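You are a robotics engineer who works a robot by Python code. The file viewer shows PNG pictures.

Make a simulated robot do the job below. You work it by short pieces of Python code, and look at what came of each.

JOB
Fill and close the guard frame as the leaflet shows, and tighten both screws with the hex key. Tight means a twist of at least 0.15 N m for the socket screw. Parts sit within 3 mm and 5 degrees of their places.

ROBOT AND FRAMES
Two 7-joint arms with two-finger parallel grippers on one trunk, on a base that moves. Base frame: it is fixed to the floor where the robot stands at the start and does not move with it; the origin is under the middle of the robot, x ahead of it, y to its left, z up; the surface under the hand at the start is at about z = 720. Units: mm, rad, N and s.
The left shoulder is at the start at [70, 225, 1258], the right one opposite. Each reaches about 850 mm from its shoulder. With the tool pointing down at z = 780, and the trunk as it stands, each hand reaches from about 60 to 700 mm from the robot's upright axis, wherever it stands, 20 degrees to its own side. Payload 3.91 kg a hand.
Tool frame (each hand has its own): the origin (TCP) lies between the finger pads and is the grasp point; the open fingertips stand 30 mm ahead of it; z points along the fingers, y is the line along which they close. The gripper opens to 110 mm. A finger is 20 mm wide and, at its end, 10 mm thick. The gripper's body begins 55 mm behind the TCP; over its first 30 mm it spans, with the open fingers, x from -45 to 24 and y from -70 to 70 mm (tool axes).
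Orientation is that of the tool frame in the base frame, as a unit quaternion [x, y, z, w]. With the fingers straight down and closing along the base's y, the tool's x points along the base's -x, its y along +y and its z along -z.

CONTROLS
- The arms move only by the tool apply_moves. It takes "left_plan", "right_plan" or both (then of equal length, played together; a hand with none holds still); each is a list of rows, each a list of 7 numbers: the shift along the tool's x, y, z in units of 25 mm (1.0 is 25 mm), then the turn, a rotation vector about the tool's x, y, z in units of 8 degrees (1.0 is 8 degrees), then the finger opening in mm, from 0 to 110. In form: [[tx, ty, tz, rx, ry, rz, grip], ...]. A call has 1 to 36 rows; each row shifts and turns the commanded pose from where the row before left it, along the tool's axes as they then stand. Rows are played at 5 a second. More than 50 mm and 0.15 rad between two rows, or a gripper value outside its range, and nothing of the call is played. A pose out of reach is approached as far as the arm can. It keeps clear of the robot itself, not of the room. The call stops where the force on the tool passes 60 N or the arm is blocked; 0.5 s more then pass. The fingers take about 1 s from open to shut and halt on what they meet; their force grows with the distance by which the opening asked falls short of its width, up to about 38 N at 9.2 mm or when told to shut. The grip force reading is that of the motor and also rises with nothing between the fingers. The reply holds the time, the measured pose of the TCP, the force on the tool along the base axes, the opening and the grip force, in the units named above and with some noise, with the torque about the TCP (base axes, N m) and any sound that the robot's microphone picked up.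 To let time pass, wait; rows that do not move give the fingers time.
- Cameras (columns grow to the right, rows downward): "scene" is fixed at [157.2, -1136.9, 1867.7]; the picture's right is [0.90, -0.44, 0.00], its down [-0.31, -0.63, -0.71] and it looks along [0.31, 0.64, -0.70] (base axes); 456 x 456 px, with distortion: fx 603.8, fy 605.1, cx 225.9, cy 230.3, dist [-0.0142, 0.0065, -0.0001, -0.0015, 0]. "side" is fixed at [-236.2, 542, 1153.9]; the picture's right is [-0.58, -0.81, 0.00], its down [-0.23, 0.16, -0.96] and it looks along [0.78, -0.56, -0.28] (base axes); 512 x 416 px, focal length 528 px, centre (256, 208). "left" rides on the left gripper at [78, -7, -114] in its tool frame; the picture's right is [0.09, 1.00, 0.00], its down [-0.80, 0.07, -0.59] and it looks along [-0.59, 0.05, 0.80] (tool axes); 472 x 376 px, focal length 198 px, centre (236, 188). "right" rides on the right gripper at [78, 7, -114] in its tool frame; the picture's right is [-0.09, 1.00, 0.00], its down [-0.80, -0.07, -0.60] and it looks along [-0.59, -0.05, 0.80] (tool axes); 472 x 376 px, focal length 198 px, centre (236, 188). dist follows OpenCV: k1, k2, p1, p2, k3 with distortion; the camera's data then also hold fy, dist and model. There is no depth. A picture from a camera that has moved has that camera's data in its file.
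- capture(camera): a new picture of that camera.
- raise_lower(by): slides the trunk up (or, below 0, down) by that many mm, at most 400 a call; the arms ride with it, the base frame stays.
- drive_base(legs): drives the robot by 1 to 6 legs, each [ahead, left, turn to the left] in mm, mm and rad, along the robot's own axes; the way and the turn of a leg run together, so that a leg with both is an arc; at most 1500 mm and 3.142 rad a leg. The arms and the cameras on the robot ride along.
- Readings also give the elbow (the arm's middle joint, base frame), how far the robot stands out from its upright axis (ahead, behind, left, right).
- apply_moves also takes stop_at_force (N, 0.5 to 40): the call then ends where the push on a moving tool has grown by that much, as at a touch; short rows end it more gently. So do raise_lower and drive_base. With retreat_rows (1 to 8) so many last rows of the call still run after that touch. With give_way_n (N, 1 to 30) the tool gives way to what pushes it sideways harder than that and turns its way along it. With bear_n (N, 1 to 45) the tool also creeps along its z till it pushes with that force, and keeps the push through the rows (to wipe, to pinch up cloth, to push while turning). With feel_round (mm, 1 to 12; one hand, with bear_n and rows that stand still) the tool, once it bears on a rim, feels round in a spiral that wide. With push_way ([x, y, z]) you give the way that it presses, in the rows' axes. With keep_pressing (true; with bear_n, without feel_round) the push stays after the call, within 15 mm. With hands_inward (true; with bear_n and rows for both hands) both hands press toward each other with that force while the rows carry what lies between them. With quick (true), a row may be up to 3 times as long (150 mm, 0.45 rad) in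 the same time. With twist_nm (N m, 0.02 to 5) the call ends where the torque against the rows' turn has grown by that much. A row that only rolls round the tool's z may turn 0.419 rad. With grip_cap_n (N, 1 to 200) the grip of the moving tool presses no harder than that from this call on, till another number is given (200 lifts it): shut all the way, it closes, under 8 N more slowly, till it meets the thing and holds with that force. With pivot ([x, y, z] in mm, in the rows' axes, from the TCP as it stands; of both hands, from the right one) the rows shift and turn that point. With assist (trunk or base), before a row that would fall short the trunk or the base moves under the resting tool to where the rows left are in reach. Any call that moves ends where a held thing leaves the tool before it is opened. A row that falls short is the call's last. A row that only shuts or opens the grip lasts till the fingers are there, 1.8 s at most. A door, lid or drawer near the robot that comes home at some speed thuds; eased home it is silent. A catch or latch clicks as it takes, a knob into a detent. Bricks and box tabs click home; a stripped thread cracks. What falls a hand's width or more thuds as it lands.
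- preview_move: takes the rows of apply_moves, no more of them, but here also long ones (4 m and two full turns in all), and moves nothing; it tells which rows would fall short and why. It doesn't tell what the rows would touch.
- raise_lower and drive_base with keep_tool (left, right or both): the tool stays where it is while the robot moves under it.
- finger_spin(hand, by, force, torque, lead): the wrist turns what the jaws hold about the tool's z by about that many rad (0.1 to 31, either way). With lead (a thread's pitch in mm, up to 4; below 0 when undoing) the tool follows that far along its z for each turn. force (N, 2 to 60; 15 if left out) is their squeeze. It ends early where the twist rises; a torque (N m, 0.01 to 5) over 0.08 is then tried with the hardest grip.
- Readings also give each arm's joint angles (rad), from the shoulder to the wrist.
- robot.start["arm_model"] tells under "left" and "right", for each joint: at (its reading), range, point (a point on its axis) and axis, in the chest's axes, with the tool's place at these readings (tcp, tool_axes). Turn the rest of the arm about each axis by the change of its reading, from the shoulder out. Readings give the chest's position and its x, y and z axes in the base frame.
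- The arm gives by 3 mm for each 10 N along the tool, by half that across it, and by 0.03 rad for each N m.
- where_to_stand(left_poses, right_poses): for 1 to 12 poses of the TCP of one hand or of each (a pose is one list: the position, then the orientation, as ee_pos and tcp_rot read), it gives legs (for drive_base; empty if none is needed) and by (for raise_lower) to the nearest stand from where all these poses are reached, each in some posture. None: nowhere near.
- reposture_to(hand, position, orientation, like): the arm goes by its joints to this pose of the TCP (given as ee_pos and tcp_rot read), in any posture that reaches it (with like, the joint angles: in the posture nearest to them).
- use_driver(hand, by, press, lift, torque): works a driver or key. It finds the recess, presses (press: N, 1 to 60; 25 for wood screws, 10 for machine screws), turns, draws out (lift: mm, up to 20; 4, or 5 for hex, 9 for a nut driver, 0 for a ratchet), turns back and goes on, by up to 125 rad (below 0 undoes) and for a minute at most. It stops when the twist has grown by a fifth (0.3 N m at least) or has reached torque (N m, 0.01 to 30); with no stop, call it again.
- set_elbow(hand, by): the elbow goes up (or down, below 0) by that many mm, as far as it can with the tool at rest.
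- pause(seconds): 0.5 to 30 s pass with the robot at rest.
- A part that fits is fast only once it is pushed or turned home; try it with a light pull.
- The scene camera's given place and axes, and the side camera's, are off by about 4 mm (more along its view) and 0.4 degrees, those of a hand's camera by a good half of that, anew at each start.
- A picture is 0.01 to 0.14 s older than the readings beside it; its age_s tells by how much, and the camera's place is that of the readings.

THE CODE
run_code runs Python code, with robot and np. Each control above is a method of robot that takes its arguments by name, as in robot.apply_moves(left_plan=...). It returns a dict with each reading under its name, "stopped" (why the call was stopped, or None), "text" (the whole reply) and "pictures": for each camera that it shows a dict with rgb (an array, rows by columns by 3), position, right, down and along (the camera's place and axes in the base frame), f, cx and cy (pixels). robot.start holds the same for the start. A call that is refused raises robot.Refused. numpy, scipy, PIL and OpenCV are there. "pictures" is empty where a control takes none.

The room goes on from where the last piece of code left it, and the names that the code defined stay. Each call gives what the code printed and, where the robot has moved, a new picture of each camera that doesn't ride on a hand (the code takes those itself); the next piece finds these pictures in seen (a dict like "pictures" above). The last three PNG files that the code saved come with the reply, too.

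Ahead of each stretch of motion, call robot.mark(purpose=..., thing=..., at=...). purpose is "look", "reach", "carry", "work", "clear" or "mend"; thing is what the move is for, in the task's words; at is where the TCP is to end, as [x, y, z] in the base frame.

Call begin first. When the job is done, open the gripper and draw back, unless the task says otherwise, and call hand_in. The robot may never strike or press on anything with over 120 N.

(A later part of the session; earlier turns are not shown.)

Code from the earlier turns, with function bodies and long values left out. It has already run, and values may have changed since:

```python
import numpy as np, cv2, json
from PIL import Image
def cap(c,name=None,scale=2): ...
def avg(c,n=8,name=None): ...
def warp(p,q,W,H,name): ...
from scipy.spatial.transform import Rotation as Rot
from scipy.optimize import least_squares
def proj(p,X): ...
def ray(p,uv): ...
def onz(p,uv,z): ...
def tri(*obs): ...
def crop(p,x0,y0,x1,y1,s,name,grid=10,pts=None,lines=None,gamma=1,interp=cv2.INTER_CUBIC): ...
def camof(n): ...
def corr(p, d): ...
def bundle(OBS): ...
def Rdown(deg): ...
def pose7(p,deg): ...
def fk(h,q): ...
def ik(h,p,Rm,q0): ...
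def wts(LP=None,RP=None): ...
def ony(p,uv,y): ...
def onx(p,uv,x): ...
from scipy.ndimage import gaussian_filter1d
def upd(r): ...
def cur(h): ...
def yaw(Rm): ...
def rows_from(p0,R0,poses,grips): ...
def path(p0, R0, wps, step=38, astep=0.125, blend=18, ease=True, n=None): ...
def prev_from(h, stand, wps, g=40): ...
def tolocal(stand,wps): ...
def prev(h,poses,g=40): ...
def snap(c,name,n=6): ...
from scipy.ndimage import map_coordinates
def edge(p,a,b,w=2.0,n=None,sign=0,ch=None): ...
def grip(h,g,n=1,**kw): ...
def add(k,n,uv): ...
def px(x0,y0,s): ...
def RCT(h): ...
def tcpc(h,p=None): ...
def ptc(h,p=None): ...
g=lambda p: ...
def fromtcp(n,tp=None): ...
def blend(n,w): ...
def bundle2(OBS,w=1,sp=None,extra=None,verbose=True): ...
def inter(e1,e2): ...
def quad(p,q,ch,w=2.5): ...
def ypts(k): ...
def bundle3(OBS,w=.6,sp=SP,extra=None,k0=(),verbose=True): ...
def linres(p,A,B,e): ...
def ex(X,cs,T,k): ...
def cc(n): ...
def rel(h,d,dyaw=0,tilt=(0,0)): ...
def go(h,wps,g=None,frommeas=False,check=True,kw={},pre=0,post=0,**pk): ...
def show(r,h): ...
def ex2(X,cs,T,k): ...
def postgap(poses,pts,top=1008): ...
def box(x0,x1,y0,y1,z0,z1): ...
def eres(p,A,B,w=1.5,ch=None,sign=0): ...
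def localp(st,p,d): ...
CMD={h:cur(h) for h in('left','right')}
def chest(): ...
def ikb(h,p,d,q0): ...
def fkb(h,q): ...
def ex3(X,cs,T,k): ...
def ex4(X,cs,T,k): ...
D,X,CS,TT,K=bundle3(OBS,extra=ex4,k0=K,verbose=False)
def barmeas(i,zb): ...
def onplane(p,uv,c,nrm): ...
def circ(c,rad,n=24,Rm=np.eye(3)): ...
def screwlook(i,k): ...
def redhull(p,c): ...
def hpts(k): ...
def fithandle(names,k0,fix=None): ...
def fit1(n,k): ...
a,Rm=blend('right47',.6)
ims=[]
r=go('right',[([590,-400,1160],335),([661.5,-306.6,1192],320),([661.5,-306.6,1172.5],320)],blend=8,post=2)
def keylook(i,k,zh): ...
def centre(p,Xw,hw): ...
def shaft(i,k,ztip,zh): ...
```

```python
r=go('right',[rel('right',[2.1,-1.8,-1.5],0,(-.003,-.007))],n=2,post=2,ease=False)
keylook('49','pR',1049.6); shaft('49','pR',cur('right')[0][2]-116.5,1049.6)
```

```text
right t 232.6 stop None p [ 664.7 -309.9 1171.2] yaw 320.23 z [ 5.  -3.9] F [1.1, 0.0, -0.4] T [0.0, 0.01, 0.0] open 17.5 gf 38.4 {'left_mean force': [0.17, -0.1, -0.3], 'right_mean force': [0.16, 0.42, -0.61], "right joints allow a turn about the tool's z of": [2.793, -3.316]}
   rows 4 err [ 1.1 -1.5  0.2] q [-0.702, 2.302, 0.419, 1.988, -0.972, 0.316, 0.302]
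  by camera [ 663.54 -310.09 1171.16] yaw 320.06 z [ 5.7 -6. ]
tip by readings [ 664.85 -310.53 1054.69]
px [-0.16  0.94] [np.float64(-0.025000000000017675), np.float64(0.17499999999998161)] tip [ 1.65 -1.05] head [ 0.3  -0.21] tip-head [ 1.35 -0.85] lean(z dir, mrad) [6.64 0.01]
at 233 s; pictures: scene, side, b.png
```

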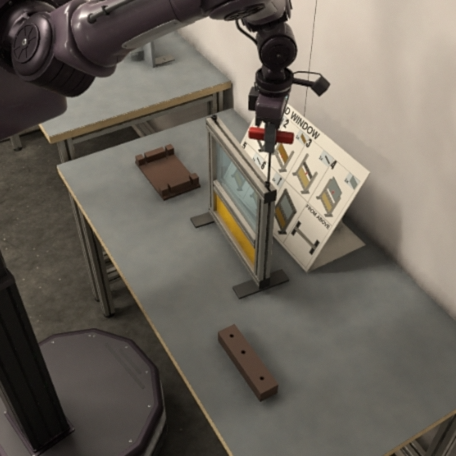

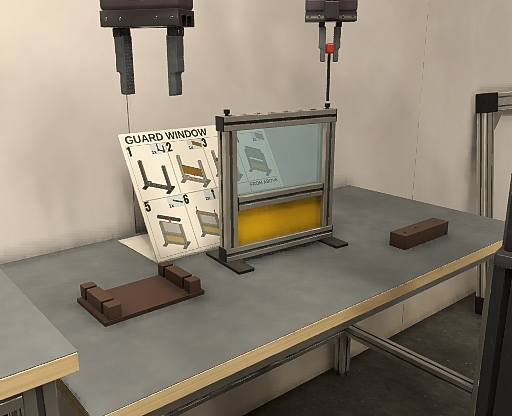

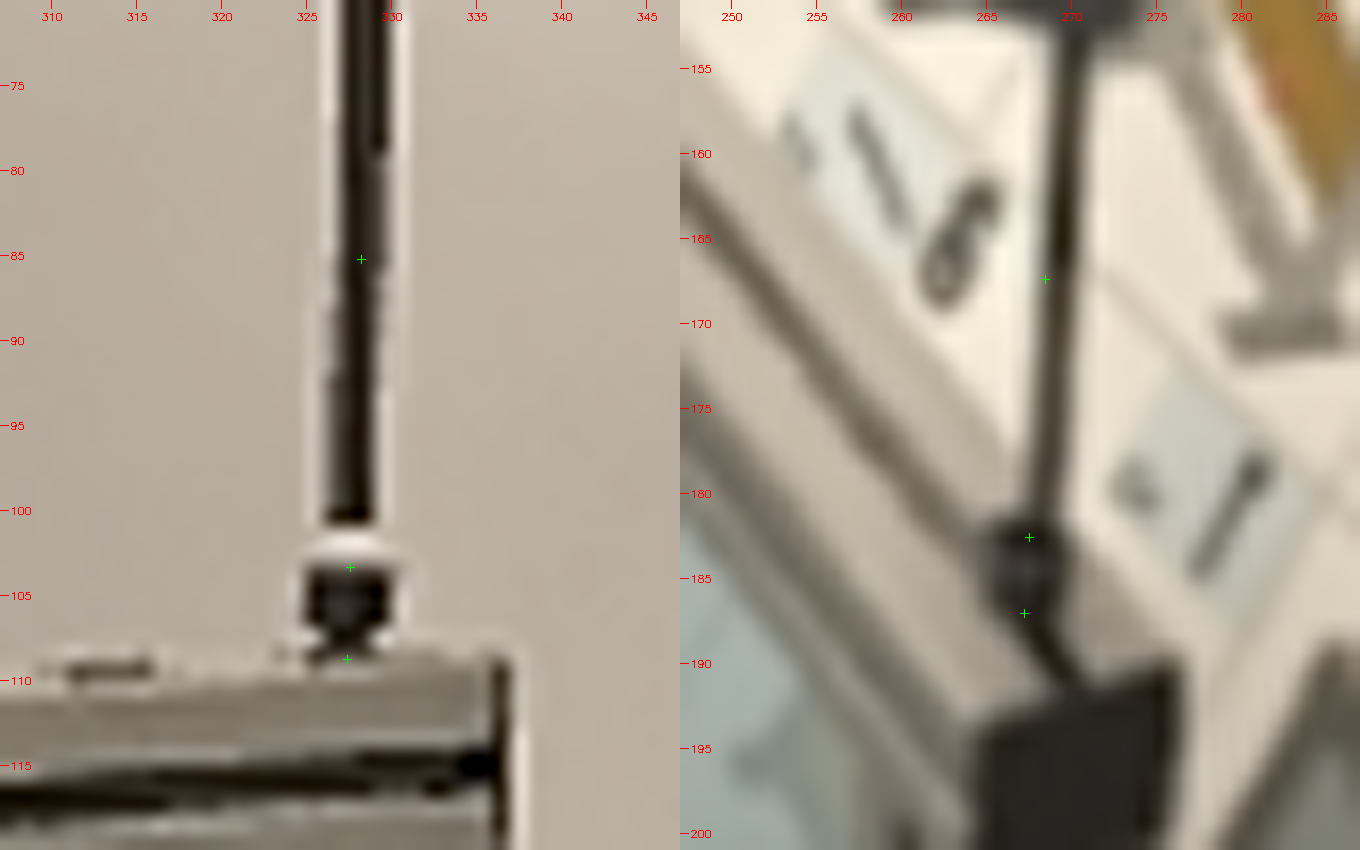

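```python
robot.mark(purpose='work',thing='right screw, with the hex key',at=[662,-307,1158])
r=upd(robot.use_driver(hand='right',by=32,press=10,lift=5,torque=0.35)); print(r['text'][-900:]); show(r,'right')
CMD['right']=cur('right')
keylook('50','pR',1045.4)
crop(cc('right50'),170,90,300,225,7,'a');
```

```text
eft_wrist_force: [1.0, 1.0, -0.5]
left_mean force: [-0.03, 0.11, -0.03]
left_torque: [-0.01, -0.04, -0.03]
left_opening: 59.8
left_grip_force: 0.0
left_joint angles: [2.047, 1.216, -2.239, 2.295, -1.299, -0.024, 1.393]
left_elbow: [207.9, 415.4, 1476.1]
right_ee_pos: [664.9, -311.2, 1165.1]
right_tcp_rot: [0.894, -0.448, -0.009, 0.004]
right_wrist_force: [0.7, 0.4, -0.8]
right_mean force: [-0.23, -0.17, 3.26]
right_torque: [0.01, 0.04, 0.0]
right_opening: 17.5
right_grip_force: 38.0
right_joint angles: [-0.731, 2.292, 0.435, 1.96, -0.986, 0.333, 0.51]
right_elbow: [483.2, -490.7, 1574.3]
trunk travel left (down, up): [-928.0, 12.0]
robot x, y, heading: [160.7, -114.8, 0.249]
stands out: [504.0, 265.0, 575.0, 526.0]
chest position: [164.3, -114.0, 1432.3]
chest axes: [[0.9684, 0.2494, -0.0037], [-0.2494, 0.9684, 0.0], [0.0036, 0.0009, 1.0]]
turned: 0.0
stopped: the bit has found no recess
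right t 295.4 stop the bit has found no recess p [ 664.9 -311.2 1165.1] yaw 306.76 z [-19.7   0.9] F [0.7, 0.4, -0.8] T [0.01, 0.04, 0.0] open 17.5 gf 38.0 {'left_mean force': [-0.03, 0.11, -0.03], 'right_mean force': [-0.23, -0.17, 3.26], 'turned': 0.0}
  by camera [ 666.21 -311.96 1166.51] yaw 306.67 z [-17.1   1.4]
tip by readings [ 663.25 -311.38 1049.18]
at 295 s; pictures: scene, side, b.png, a.png
```

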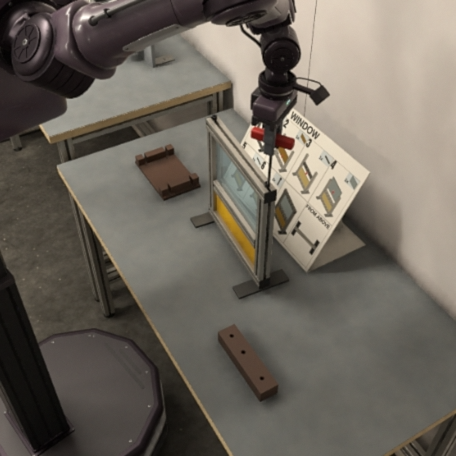

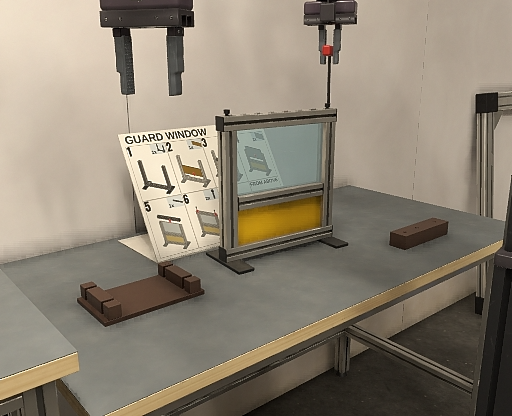

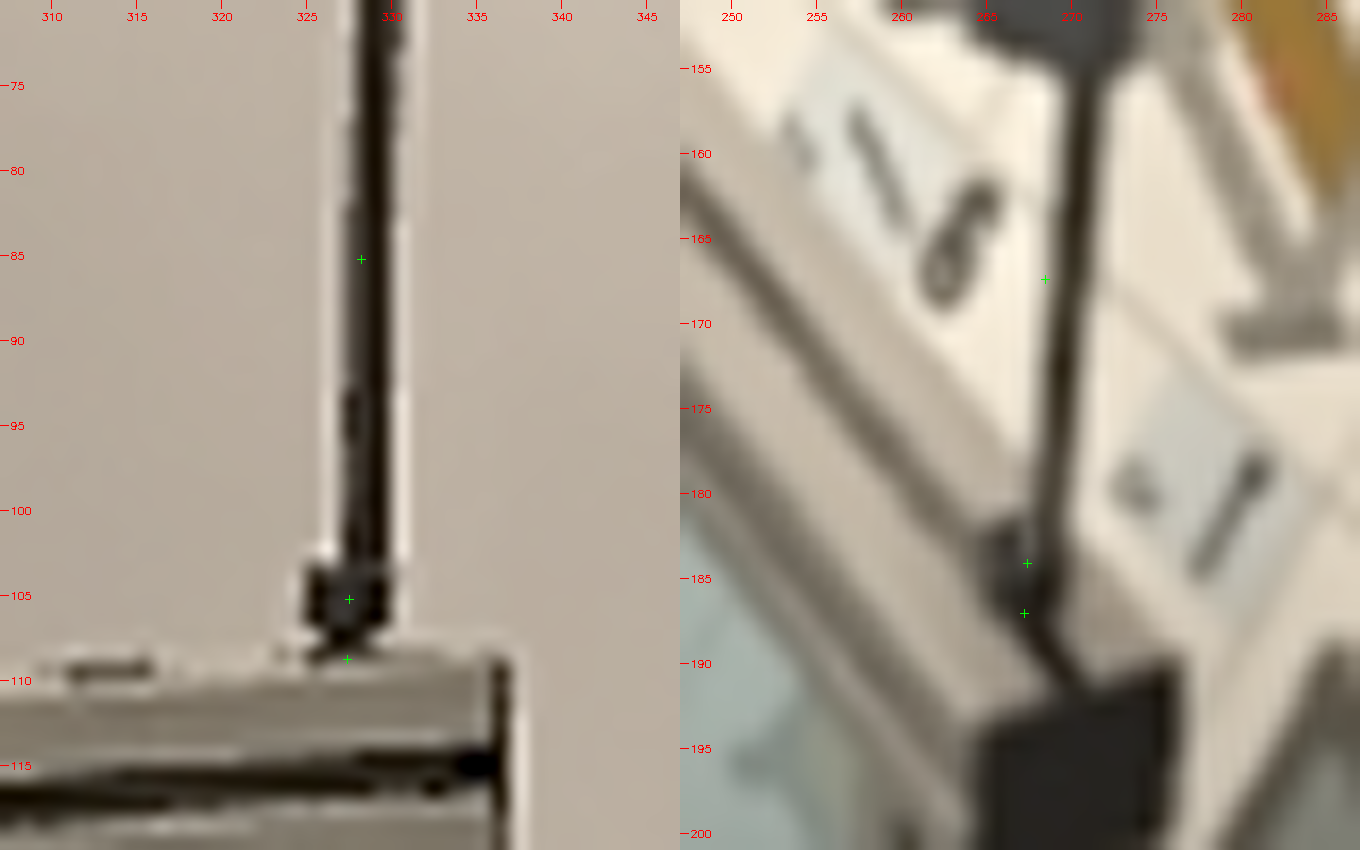

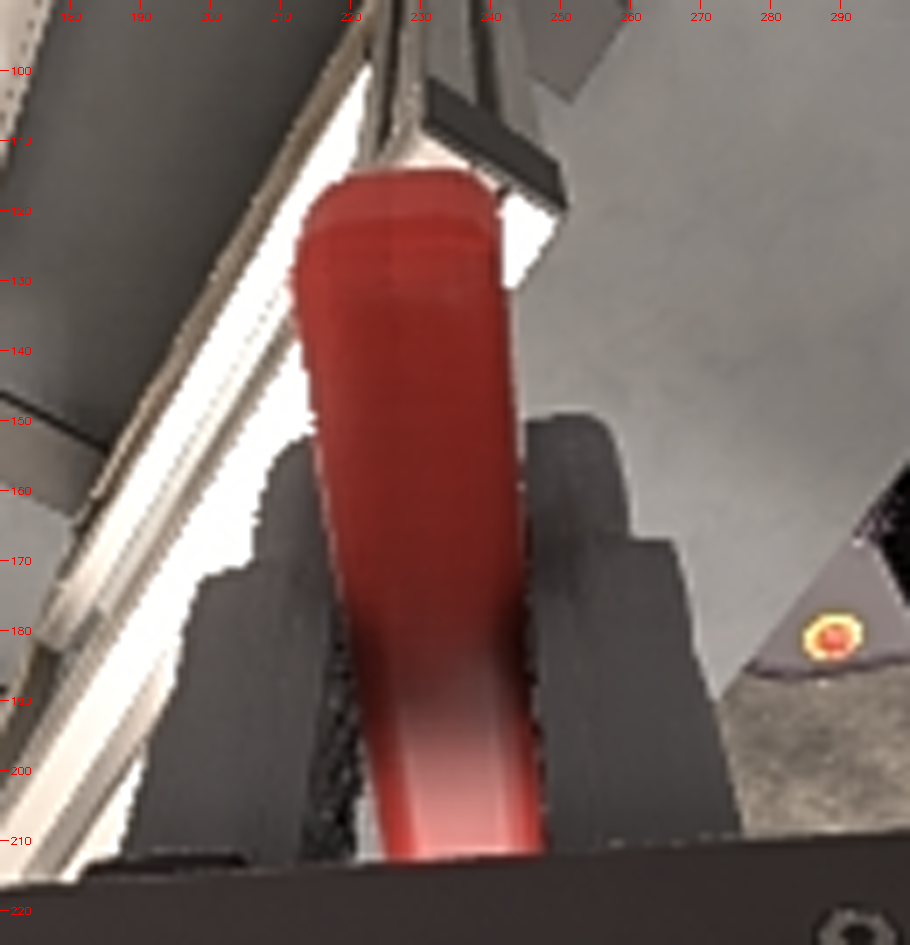

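```python
shaft('50','pR',1051,1048.5); barmeas('50',1007.4)
def topview(p,c,half=9,s=30,gamma=.5):
    g=np.arange(-half,half,1/s); xx,yy=np.meshgrid(g,-g); uv=proj(p,np.c_[xx.ravel(),yy.ravel(),0*xx.ravel()]+c)
    im=map_coordinates(p['rgb'].astype(float).mean(2),[uv[:,1]-.5,uv[:,0]-.5],order=3).reshape(xx.shape)
    return (255*(np.clip(im,0,255)/255)**gamma).astype(np.uint8)
def hexang(p,uv,z):
    c=onz(p,uv,z); im=p['rgb'].astype(float).mean(2); t=np.linspace(0,2*np.pi,120,endpoint=False); out=0
    for rad in(3.0,3.3,3.6):
        q=proj(p,c+np.c_[rad*np.cos(t),rad*np.sin(t),0*t]); v=map_coordinates(im,[q[:,1]-.5,q[:,0]-.5],order=3); out+=np.mean(-v*np.exp(6j*t))
    print('corner angle',np.degrees(np.angle(out))/6%60,abs(out)); return topview(p,c)
A=np.hstack([hexang(cc('right36'),(233.2,150.8),1049.6),hexang(cc('right35'),(233.7,167.3),1049.6),hexang(cc('right42'),(234.2,152.1),1050)])
Image.fromarray(A).save('a.png')
crop(cc('right18'),395,112,470,160,16,'b',gamma=.45);
for i in('47','48','49','50'):
    a,Rm=blend('right'+i,.6)
    for n in('side'+i,'scene'+i):
        p=cc(n); w=np.median([centre(p,a+Rm@[0,0,z],4.5)[1] for z in np.arange(50,108,1.5)]); d=a+Rm@[0,0,80]-p['position']
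        print(n,'view angle in tool',round((np.degrees(np.arctan2(d[1],d[0]))-yaw(Rm))%60,1),'width mm',round(w*(d@p['along'])/p['f'],2))
```

```text
px [0.75 1.17] [np.float64(-0.050000000000017586), np.float64(-0.12500000000001732)] tip [ 0.99 -3.25] head [-0.14  0.29] tip-head [ 1.13 -3.53] lean(z dir, mrad) [-18.63   2.53]
side px/mm [-0.29 -0.05] [-0.36  0.03]
 side 1 bar -0.34 post -0.12
 side -1 bar -0.19 post -0.37
 side bottom [array([-0.03, -0.31]), array([-0.02, -0.25])]
scene px/mm [ 0.39 -0.12] [-0.2  -0.24] [ 0.01 -0.35]
 scene cap side 1 [-0.25 -0.02] top/bot [-0.08 -0.26]
 scene cap side -1 [-0.21 -0.01] top/bot [-0.15 -0.47]
 scene low cap side 1 [-0.13 -0.01] top/bot [0.44 1.21]
 scene low cap side -1 [-0.02 -0.  ] top/bot [-0.24 -0.66]
 scene post slot [0.07 0.  ] [-0.28 -0.02] [0.2  0.02]
corner angle 14.875542757061368 4.636040279166564
corner angle 10.742254653577204 6.659192951166082
corner angle 48.66954534668162 5.8475338544996625
side47 view angle in tool 1.2 width mm 6.7
scene47 view angle in tool 53.9 width mm 5.1
side48 view angle in tool 56.5 width mm 6.57
scene48 view angle in tool 38.6 width mm 5.51
side49 view angle in tool 56.5 width mm 6.37
scene49 view angle in tool 38.2 width mm 5.11
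side50 view angle in tool 9.9 width mm 6.38
scene50 view angle in tool 51.7 width mm 5.32
at 295 s; pictures: a.png, b.png
```

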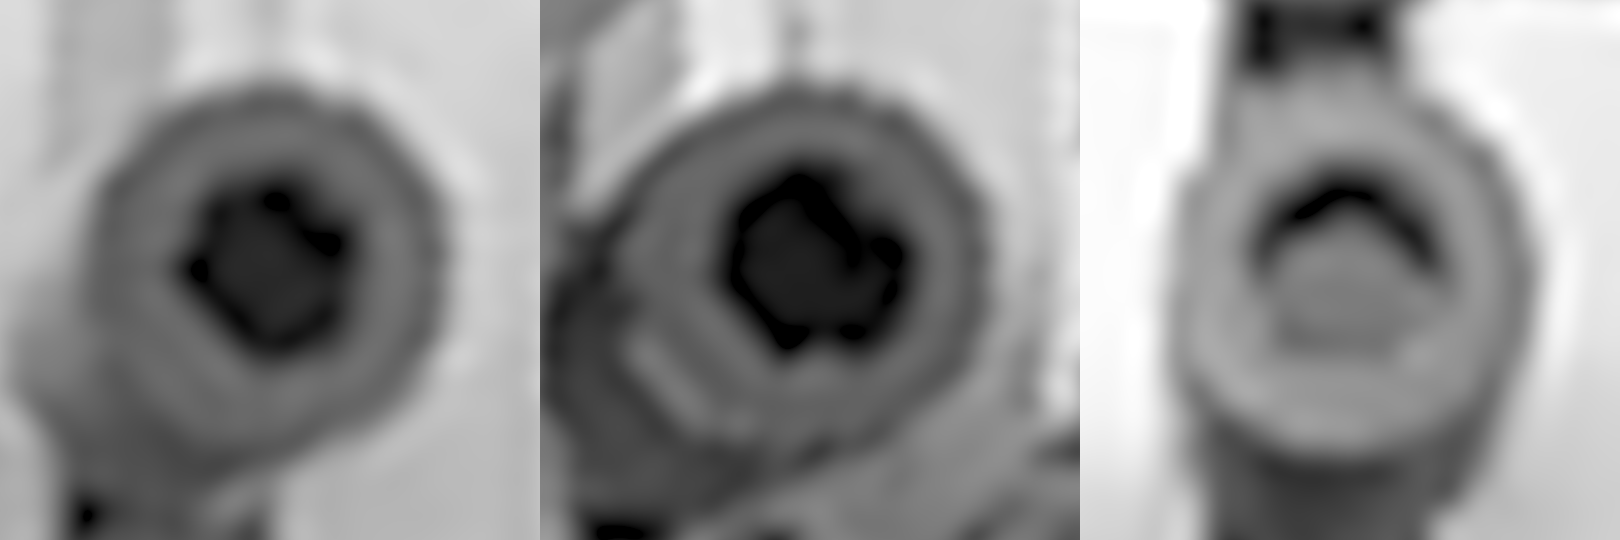

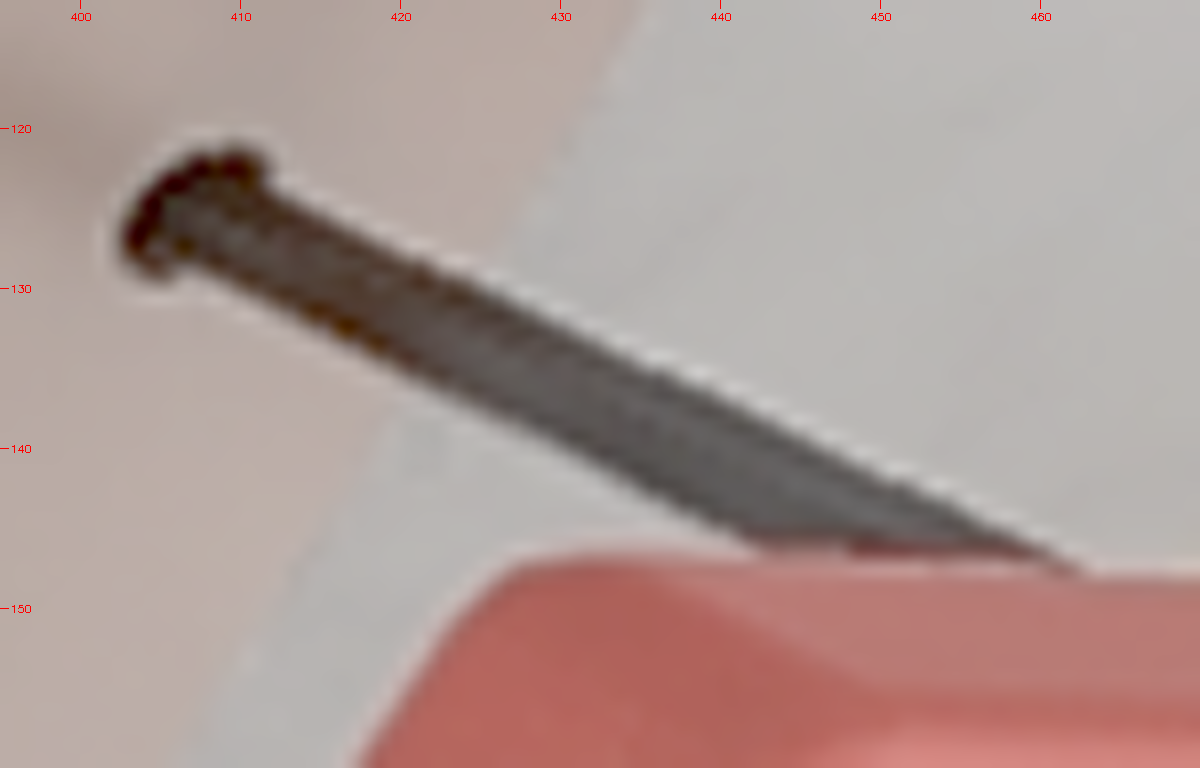

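```python
robot.mark(purpose='mend',thing='hex key',at=[661.8,-307.6,1171])
r=go('right',[rel('right',[0,0,4]),rel('right',[-3.0,3.3,8],0,(.017,-.002))],n=4,post=2,ease=False,blend=0)
keylook('51','pR',1049.6); shaft('51','pR',cur('right')[0][2]-116.5,1049.6)
```

```text
right t 296.8 stop None p [ 661.  -308.3 1172.6] yaw 306.77 z [ 1.8 -0.9] F [0.5, -0.9, -1.4] T [0.01, 0.01, 0.01] open 17.5 gf 38.1 {'left_mean force': [0.18, -0.3, -0.34], 'right_mean force': [0.05, 0.07, -0.06], "right joints allow a turn about the tool's z of": [2.618, -3.665]}
   rows 6 err [-0.9 -0.4 -0.5] q [-0.7, 2.283, 0.438, 1.993, -0.997, 0.318, 0.527]
  by camera [ 661.58 -308.08 1171.39] yaw 306.78 z [ 1.4 -0.7]
tip by readings [ 661.42 -308.31 1055.62]
px [ 0.54 -0.38] [np.float64(-0.025000000000017675), np.float64(0.19999999999998153)] tip [-1.21 -0.53] head [ 0.34 -0.24] tip-head [-1.55 -0.29] lean(z dir, mrad) [5.11 3.92]
at 297 s; pictures: scene, side, b.png
```

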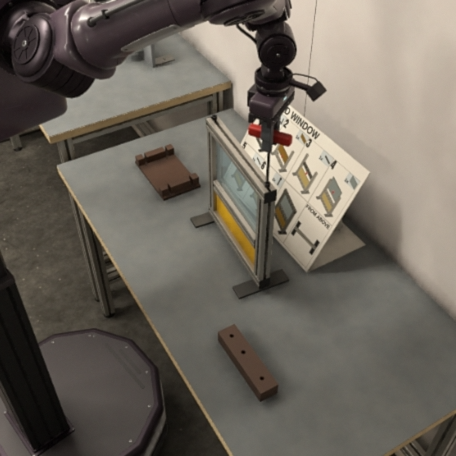

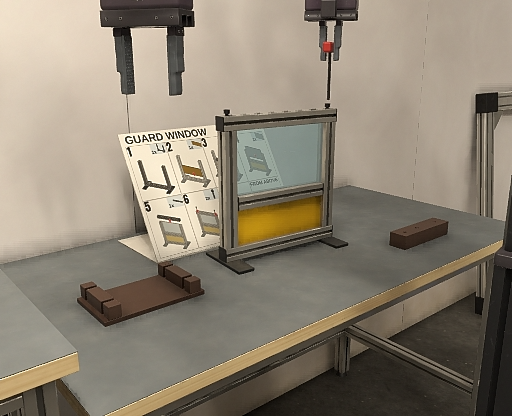

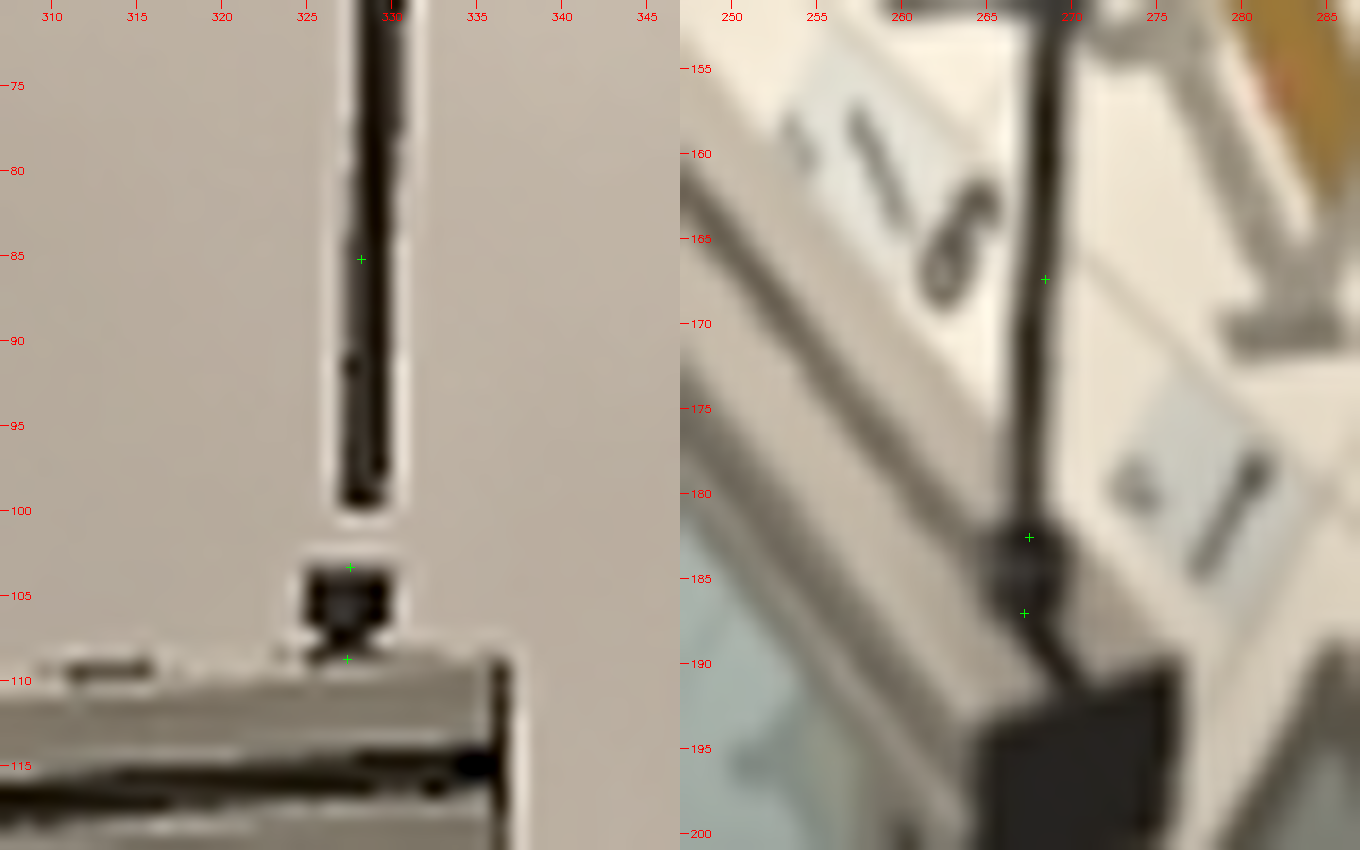

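```python
r=go('right',[rel('right',[.6,.9,-3])],n=2,post=2,ease=False,blend=0)
keylook('52','pR',1049.6); shaft('52','pR',cur('right')[0][2]-116.5,1049.6)
```

```text
right t 297.7 stop None p [ 663.5 -308.9 1169.7] yaw 306.77 z [ 3.6 -1.8] F [-0.2, -0.4, -0.5] T [-0.01, -0.02, -0.01] open 17.5 gf 37.8 {'left_mean force': [-0.05, 0.21, 0.57], 'right_mean force': [0.1, 0.38, -0.89], "right joints allow a turn about the tool's z of": [2.618, -3.665]}
   rows 4 err [ 1.  -1.9 -0.4] q [-0.71, 2.286, 0.44, 1.988, -0.99, 0.314, 0.529]
  by camera [ 662.2  -308.27 1171.26] yaw 306.69 z [ 1.6 -1.2]
tip by readings [ 663.3  -308.83 1053.82]
px [-0.33  0.07] [np.float64(-0.025000000000017675), np.float64(0.17499999999998161)] tip [0.49 0.58] head [ 0.3  -0.21] tip-head [0.19 0.79] lean(z dir, mrad) [1.42 6.2 ]
at 298 s; pictures: scene, side, b.png
```

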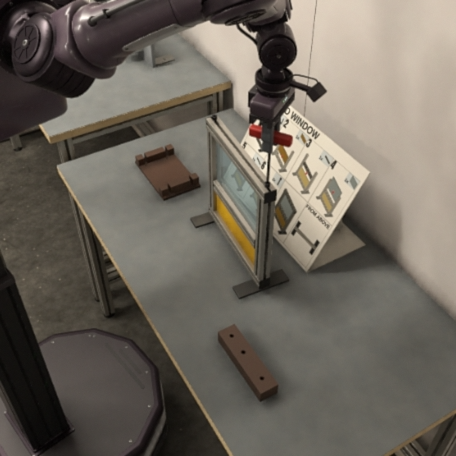

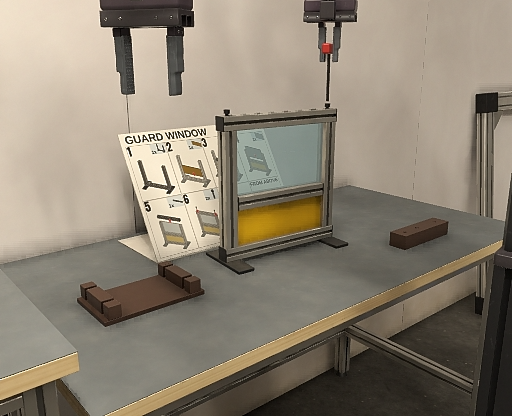

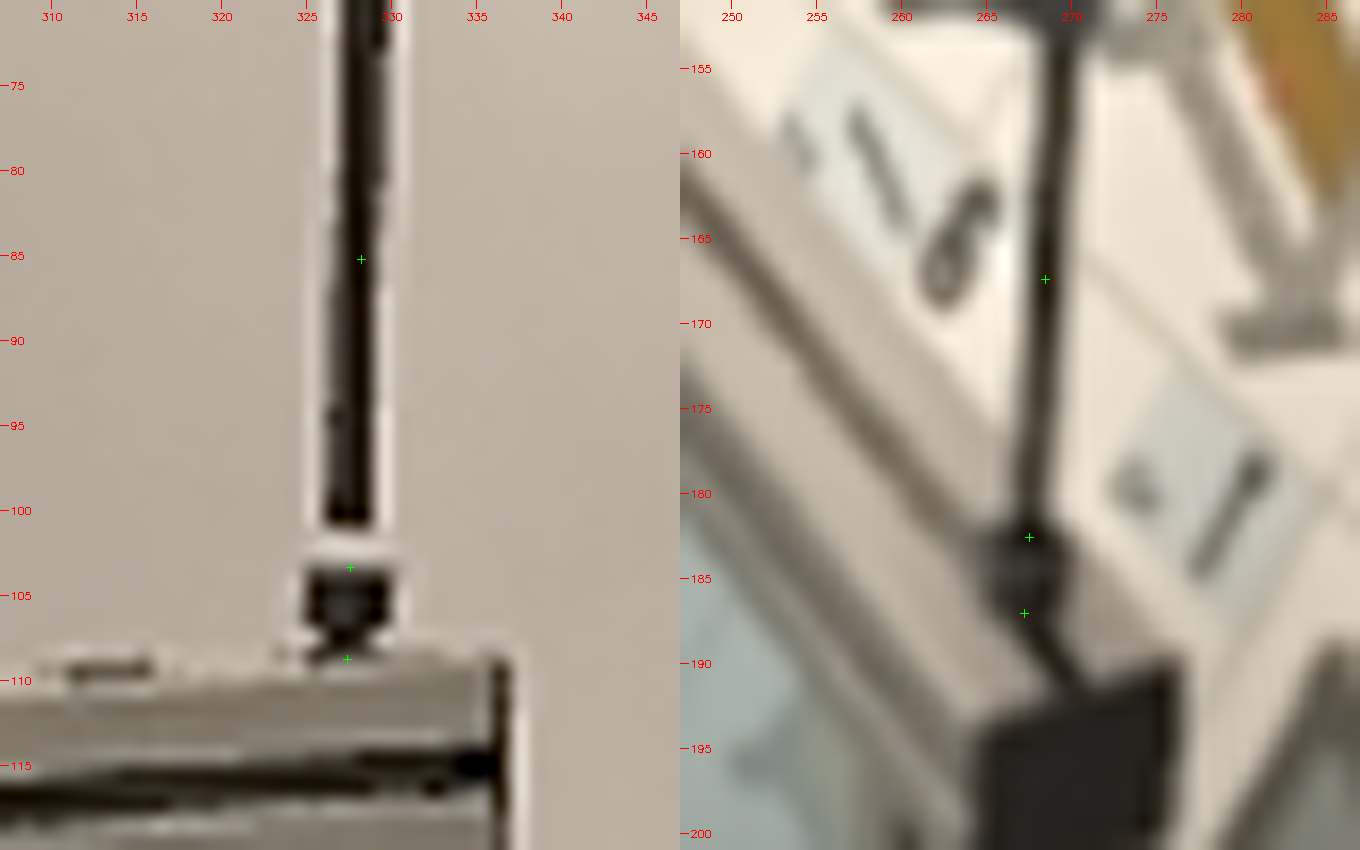

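```python
robot.mark(purpose='work',thing='right screw, with the hex key',at=[662.5,-308,1158])
r=upd(robot.use_driver(hand='right',by=32,press=10,lift=5,torque=0.35)); print(r['text'][-250:]); show(r,'right'); print(r['right_joint angles'])
CMD['right']=cur('right')
keylook('53','pR',1045.4); shaft('53','pR',1051,1046)
crop(cc('right53'),170,90,300,225,7,'a');
```

```text
own, up): [-928.0, 12.0]
robot x, y, heading: [160.7, -114.8, 0.249]
stands out: [491.0, 265.0, 575.0, 553.0]
chest position: [163.9, -114.1, 1432.3]
chest axes: [[0.9684, 0.2492, -0.0034], [-0.2492, 0.9684, 0.0], [0.0033, 0.0008, 1.0]]
turned: 11.24
right t 346.8 stop None p [ 661.4 -308.7 1164.9] yaw 200.73 z [-2.5 -8.6] F [0.3, 0.0, -0.4] T [0.0, -0.04, 0.01] open 17.5 gf 38.4 {'turned': 11.24}
[-0.932, 2.128, 0.754, 1.951, -1.223, 0.201, 2.299]
  by camera [ 661.77 -308.47 1165.37] yaw 200.67 z [-3.7 -7.3]
tip by readings [ 661.2  -309.54 1048.59]
px [0.63 0.2 ] [np.float64(-0.025000000000017675), np.float64(0.07499999999998197)] tip [-0.4  -1.59] head [ 0.15 -0.06] tip-head [-0.55 -1.53] lean(z dir, mrad) [ -6.11 -21.53]
at 347 s; pictures: scene, side, b.png, a.png
```

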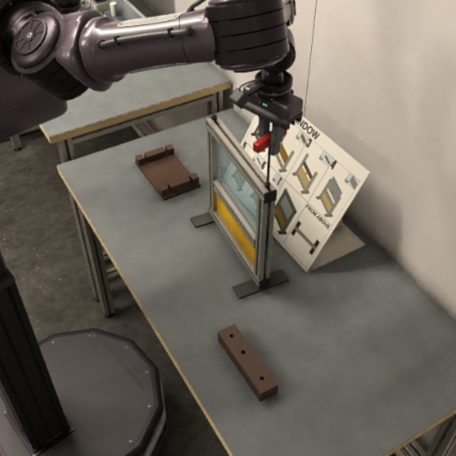

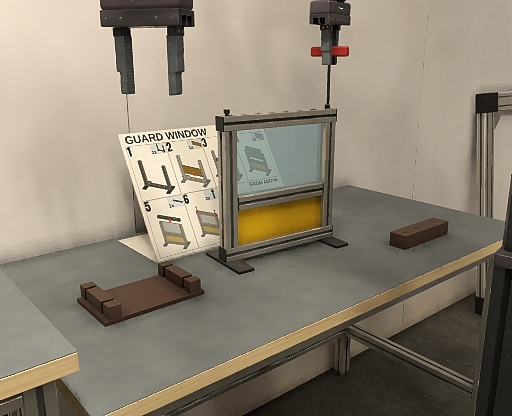

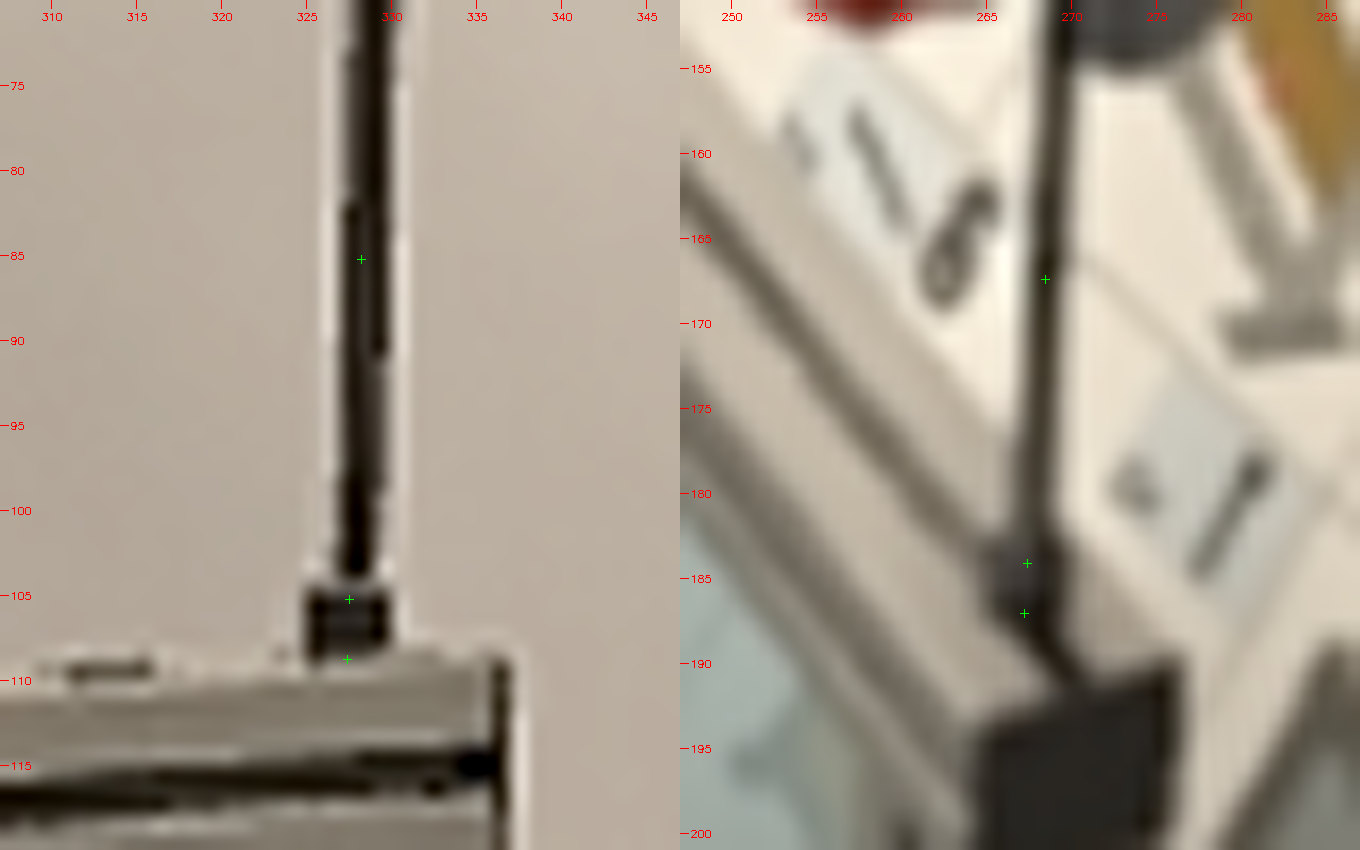

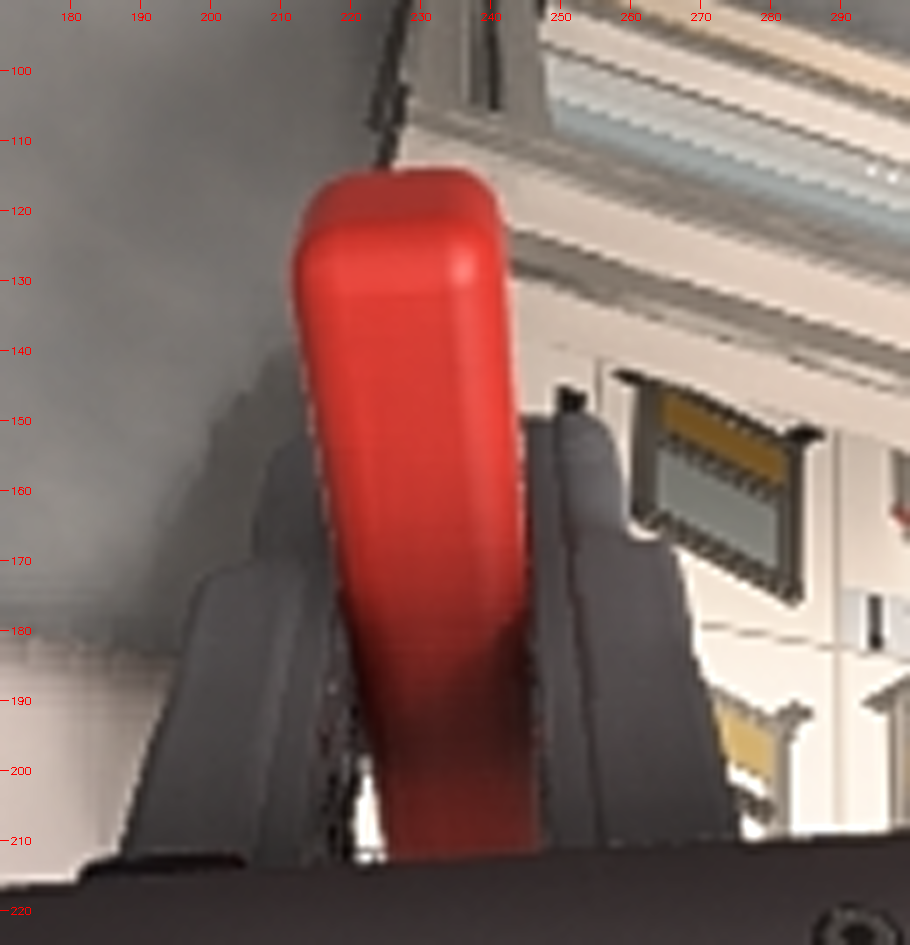

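```python
def Rt(deg,tx,ty): return Rot.from_rotvec([ty,-tx,0]).as_matrix()@Rdown(deg)
def roll(h,target,n=None,post=2):
    p0,R0=CMD[h]; return go(h,[target],post=post,astep=.145)
r=go('right',[([662.3,-308.2,1170],Rt(260,-.002,-.004)),([662.6,-308.1,1168.5],Rt(320.7,-.002,-.004))],astep=.14,post=2,blend=0)
keylook('54','pR',1047); shaft('54','pR',cur('right')[0][2]-116.5,1047)
```

```text
right t 350.7 stop None p [ 662.6 -309.7 1168.5] yaw 320.85 z [-7.7 -3.6] F [0.4, -0.5, 0.0] T [0.01, -0.01, 0.0] open 17.5 gf 38.4 {'left_mean force': [0.38, 0.22, 0.11], 'right_mean force': [0.03, 0.44, -0.92], "right joints allow a turn about the tool's z of": [2.793, -3.316]}
   rows 19 err [ 0.  -1.6  0. ] q [-0.744, 2.271, 0.476, 1.972, -1.021, 0.311, 0.267]
  by camera [ 663.87 -307.84 1167.96] yaw 320.79 z [-6.4 -3.7]
tip by readings [ 662.28 -309.38 1051.79]
px [-0.32 -0.01] [np.float64(-0.0750000000000175), np.float64(0.07499999999998197)] tip [0.35 0.67] head [0.2  0.04] tip-head [0.14 0.62] lean(z dir, mrad) [-3.77  6.99]
at 351 s; pictures: scene, side, b.png
```

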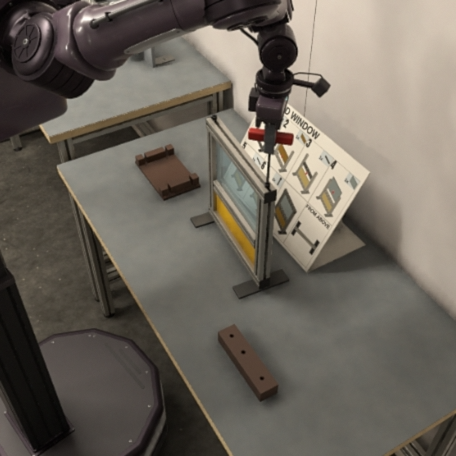

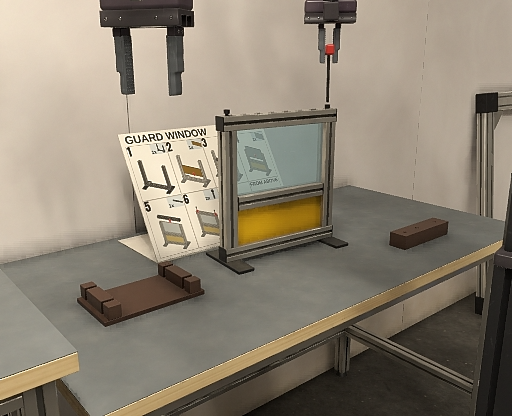

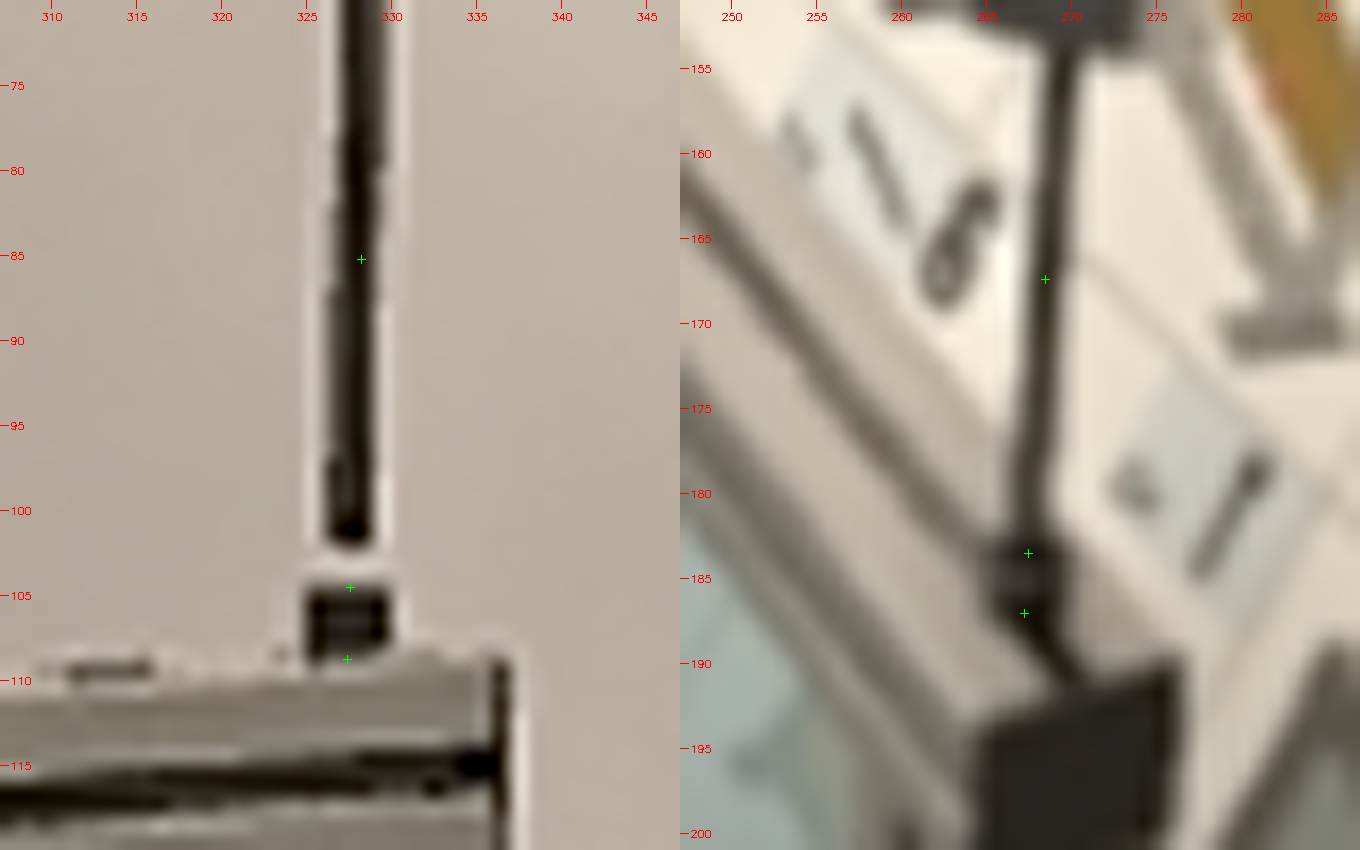

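```python
r=upd(robot.use_driver(hand='right',by=20,press=10,lift=5,torque=0.35)); print(r['text'][-250:]); show(r,'right'); print(r['right_joint angles'])
CMD['right']=cur('right')
keylook('55','pR',1045.4); shaft('55','pR',1051,1045); barmeas('55',1007.4)
```

```text
y, heading: [160.7, -114.8, 0.249]
stands out: [530.0, 265.0, 576.0, 541.0]
chest position: [164.8, -113.3, 1431.4]
chest axes: [[0.9684, 0.2493, -0.0033], [-0.2493, 0.9684, -0.0003], [0.0031, 0.0011, 1.0]]
turned: 3.316
stopped: the twist has grown
right t 402.6 stop the twist has grown p [ 663.6 -308.5 1156.4] yaw 345.30 z [2.2 1.7] F [-1.7, 0.7, 1.5] T [0.02, 0.1, 0.06] open 17.5 gf 38.0 {'turned': 3.316}
[-0.824, 2.208, 0.564, 1.962, -1.075, 0.25, -0.187]
  by camera [ 663.   -307.31 1157.43] yaw 345.24 z [0. 1.]
tip by readings [ 663.52 -307.85 1040.31]
px [-0.08  0.21] [np.float64(-0.0750000000000175), np.float64(-0.0750000000000175)] tip [ 0.41 -0.15] head [-0.03  0.26] tip-head [ 0.45 -0.41] lean(z dir, mrad) [-1.78 -3.25]
side px/mm [-0.29 -0.05] [-0.36  0.03]
 side 1 bar -0.4 post -0.13
 side -1 bar -0.19 post -0.37
 side bottom [array([-0.02, -0.24]), array([-0.02, -0.24])]
scene px/mm [ 0.39 -0.12] [-0.2  -0.24] [ 0.01 -0.35]
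 scene cap side 1 [-0.27 -0.02] top/bot [-0.08 -0.25]
 scene cap side -1 [-0.21 -0.01] top/bot [-0.14 -0.46]
 scene low cap side 1 [-0.08 -0.01] top/bot [0.52 1.41]
 scene low cap side -1 [-0. -0.] top/bot [-0.24 -0.67]
 scene post slot [0.06 0.  ] [-0.26 -0.02] [0.2  0.02]
at 403 s; pictures: scene, side, b.png
```

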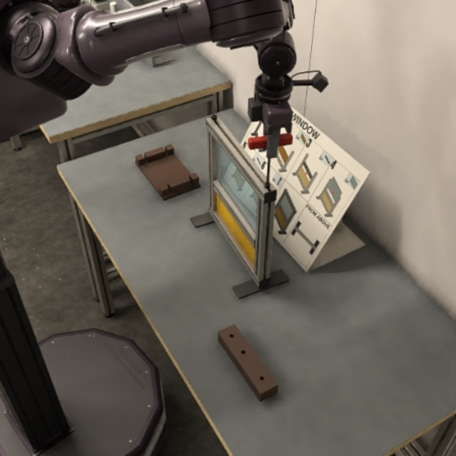

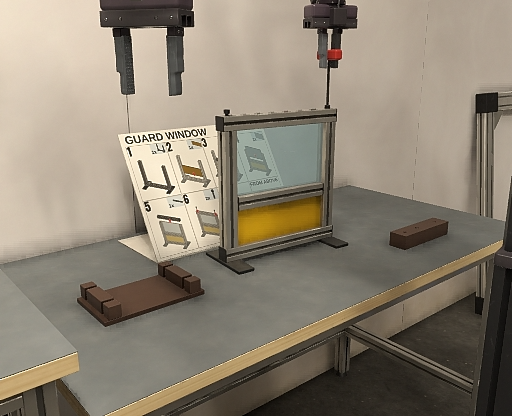

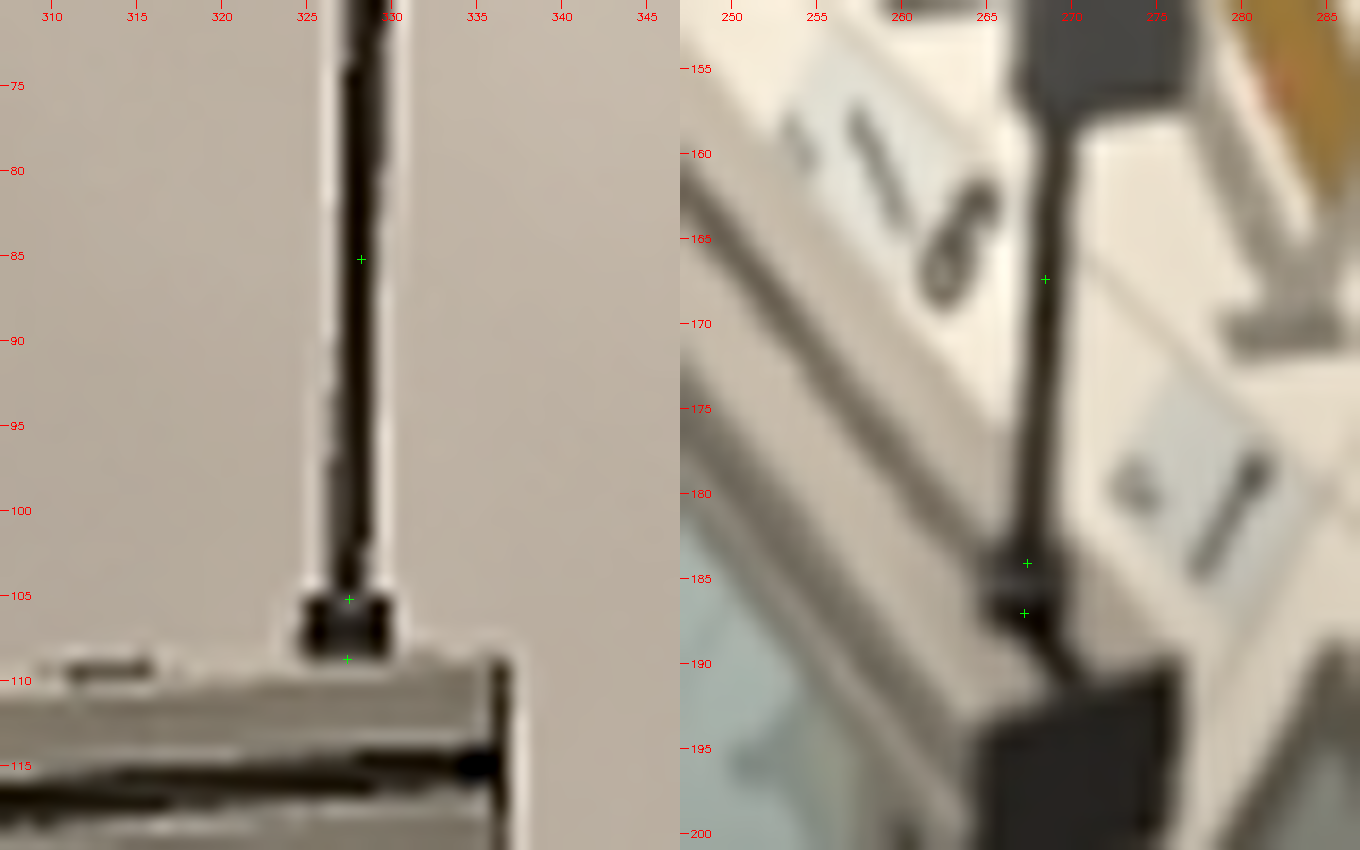

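```python
y0=yaw(cur('right')[1])
r=upd(robot.apply_moves(right_plan=[[0,0,0,0,0,.75/8,0]]*10,twist_nm=0.25)); show(r,'right'); print(y0-yaw(cur('right')[1]))
CMD['right']=cur('right')
```

```text
right t 404.9 stop None p [ 663.1 -308.9 1156.5] yaw 338.10 z [4.7 3.2] F [-0.4, 1.4, -2.1] T [-0.02, 0.02, 0.15] open 17.5 gf 38.4 {"right joints allow a turn about the tool's z of": [3.142, -3.142]}
7.196424119195967
at 405 s; pictures: scene, side
```

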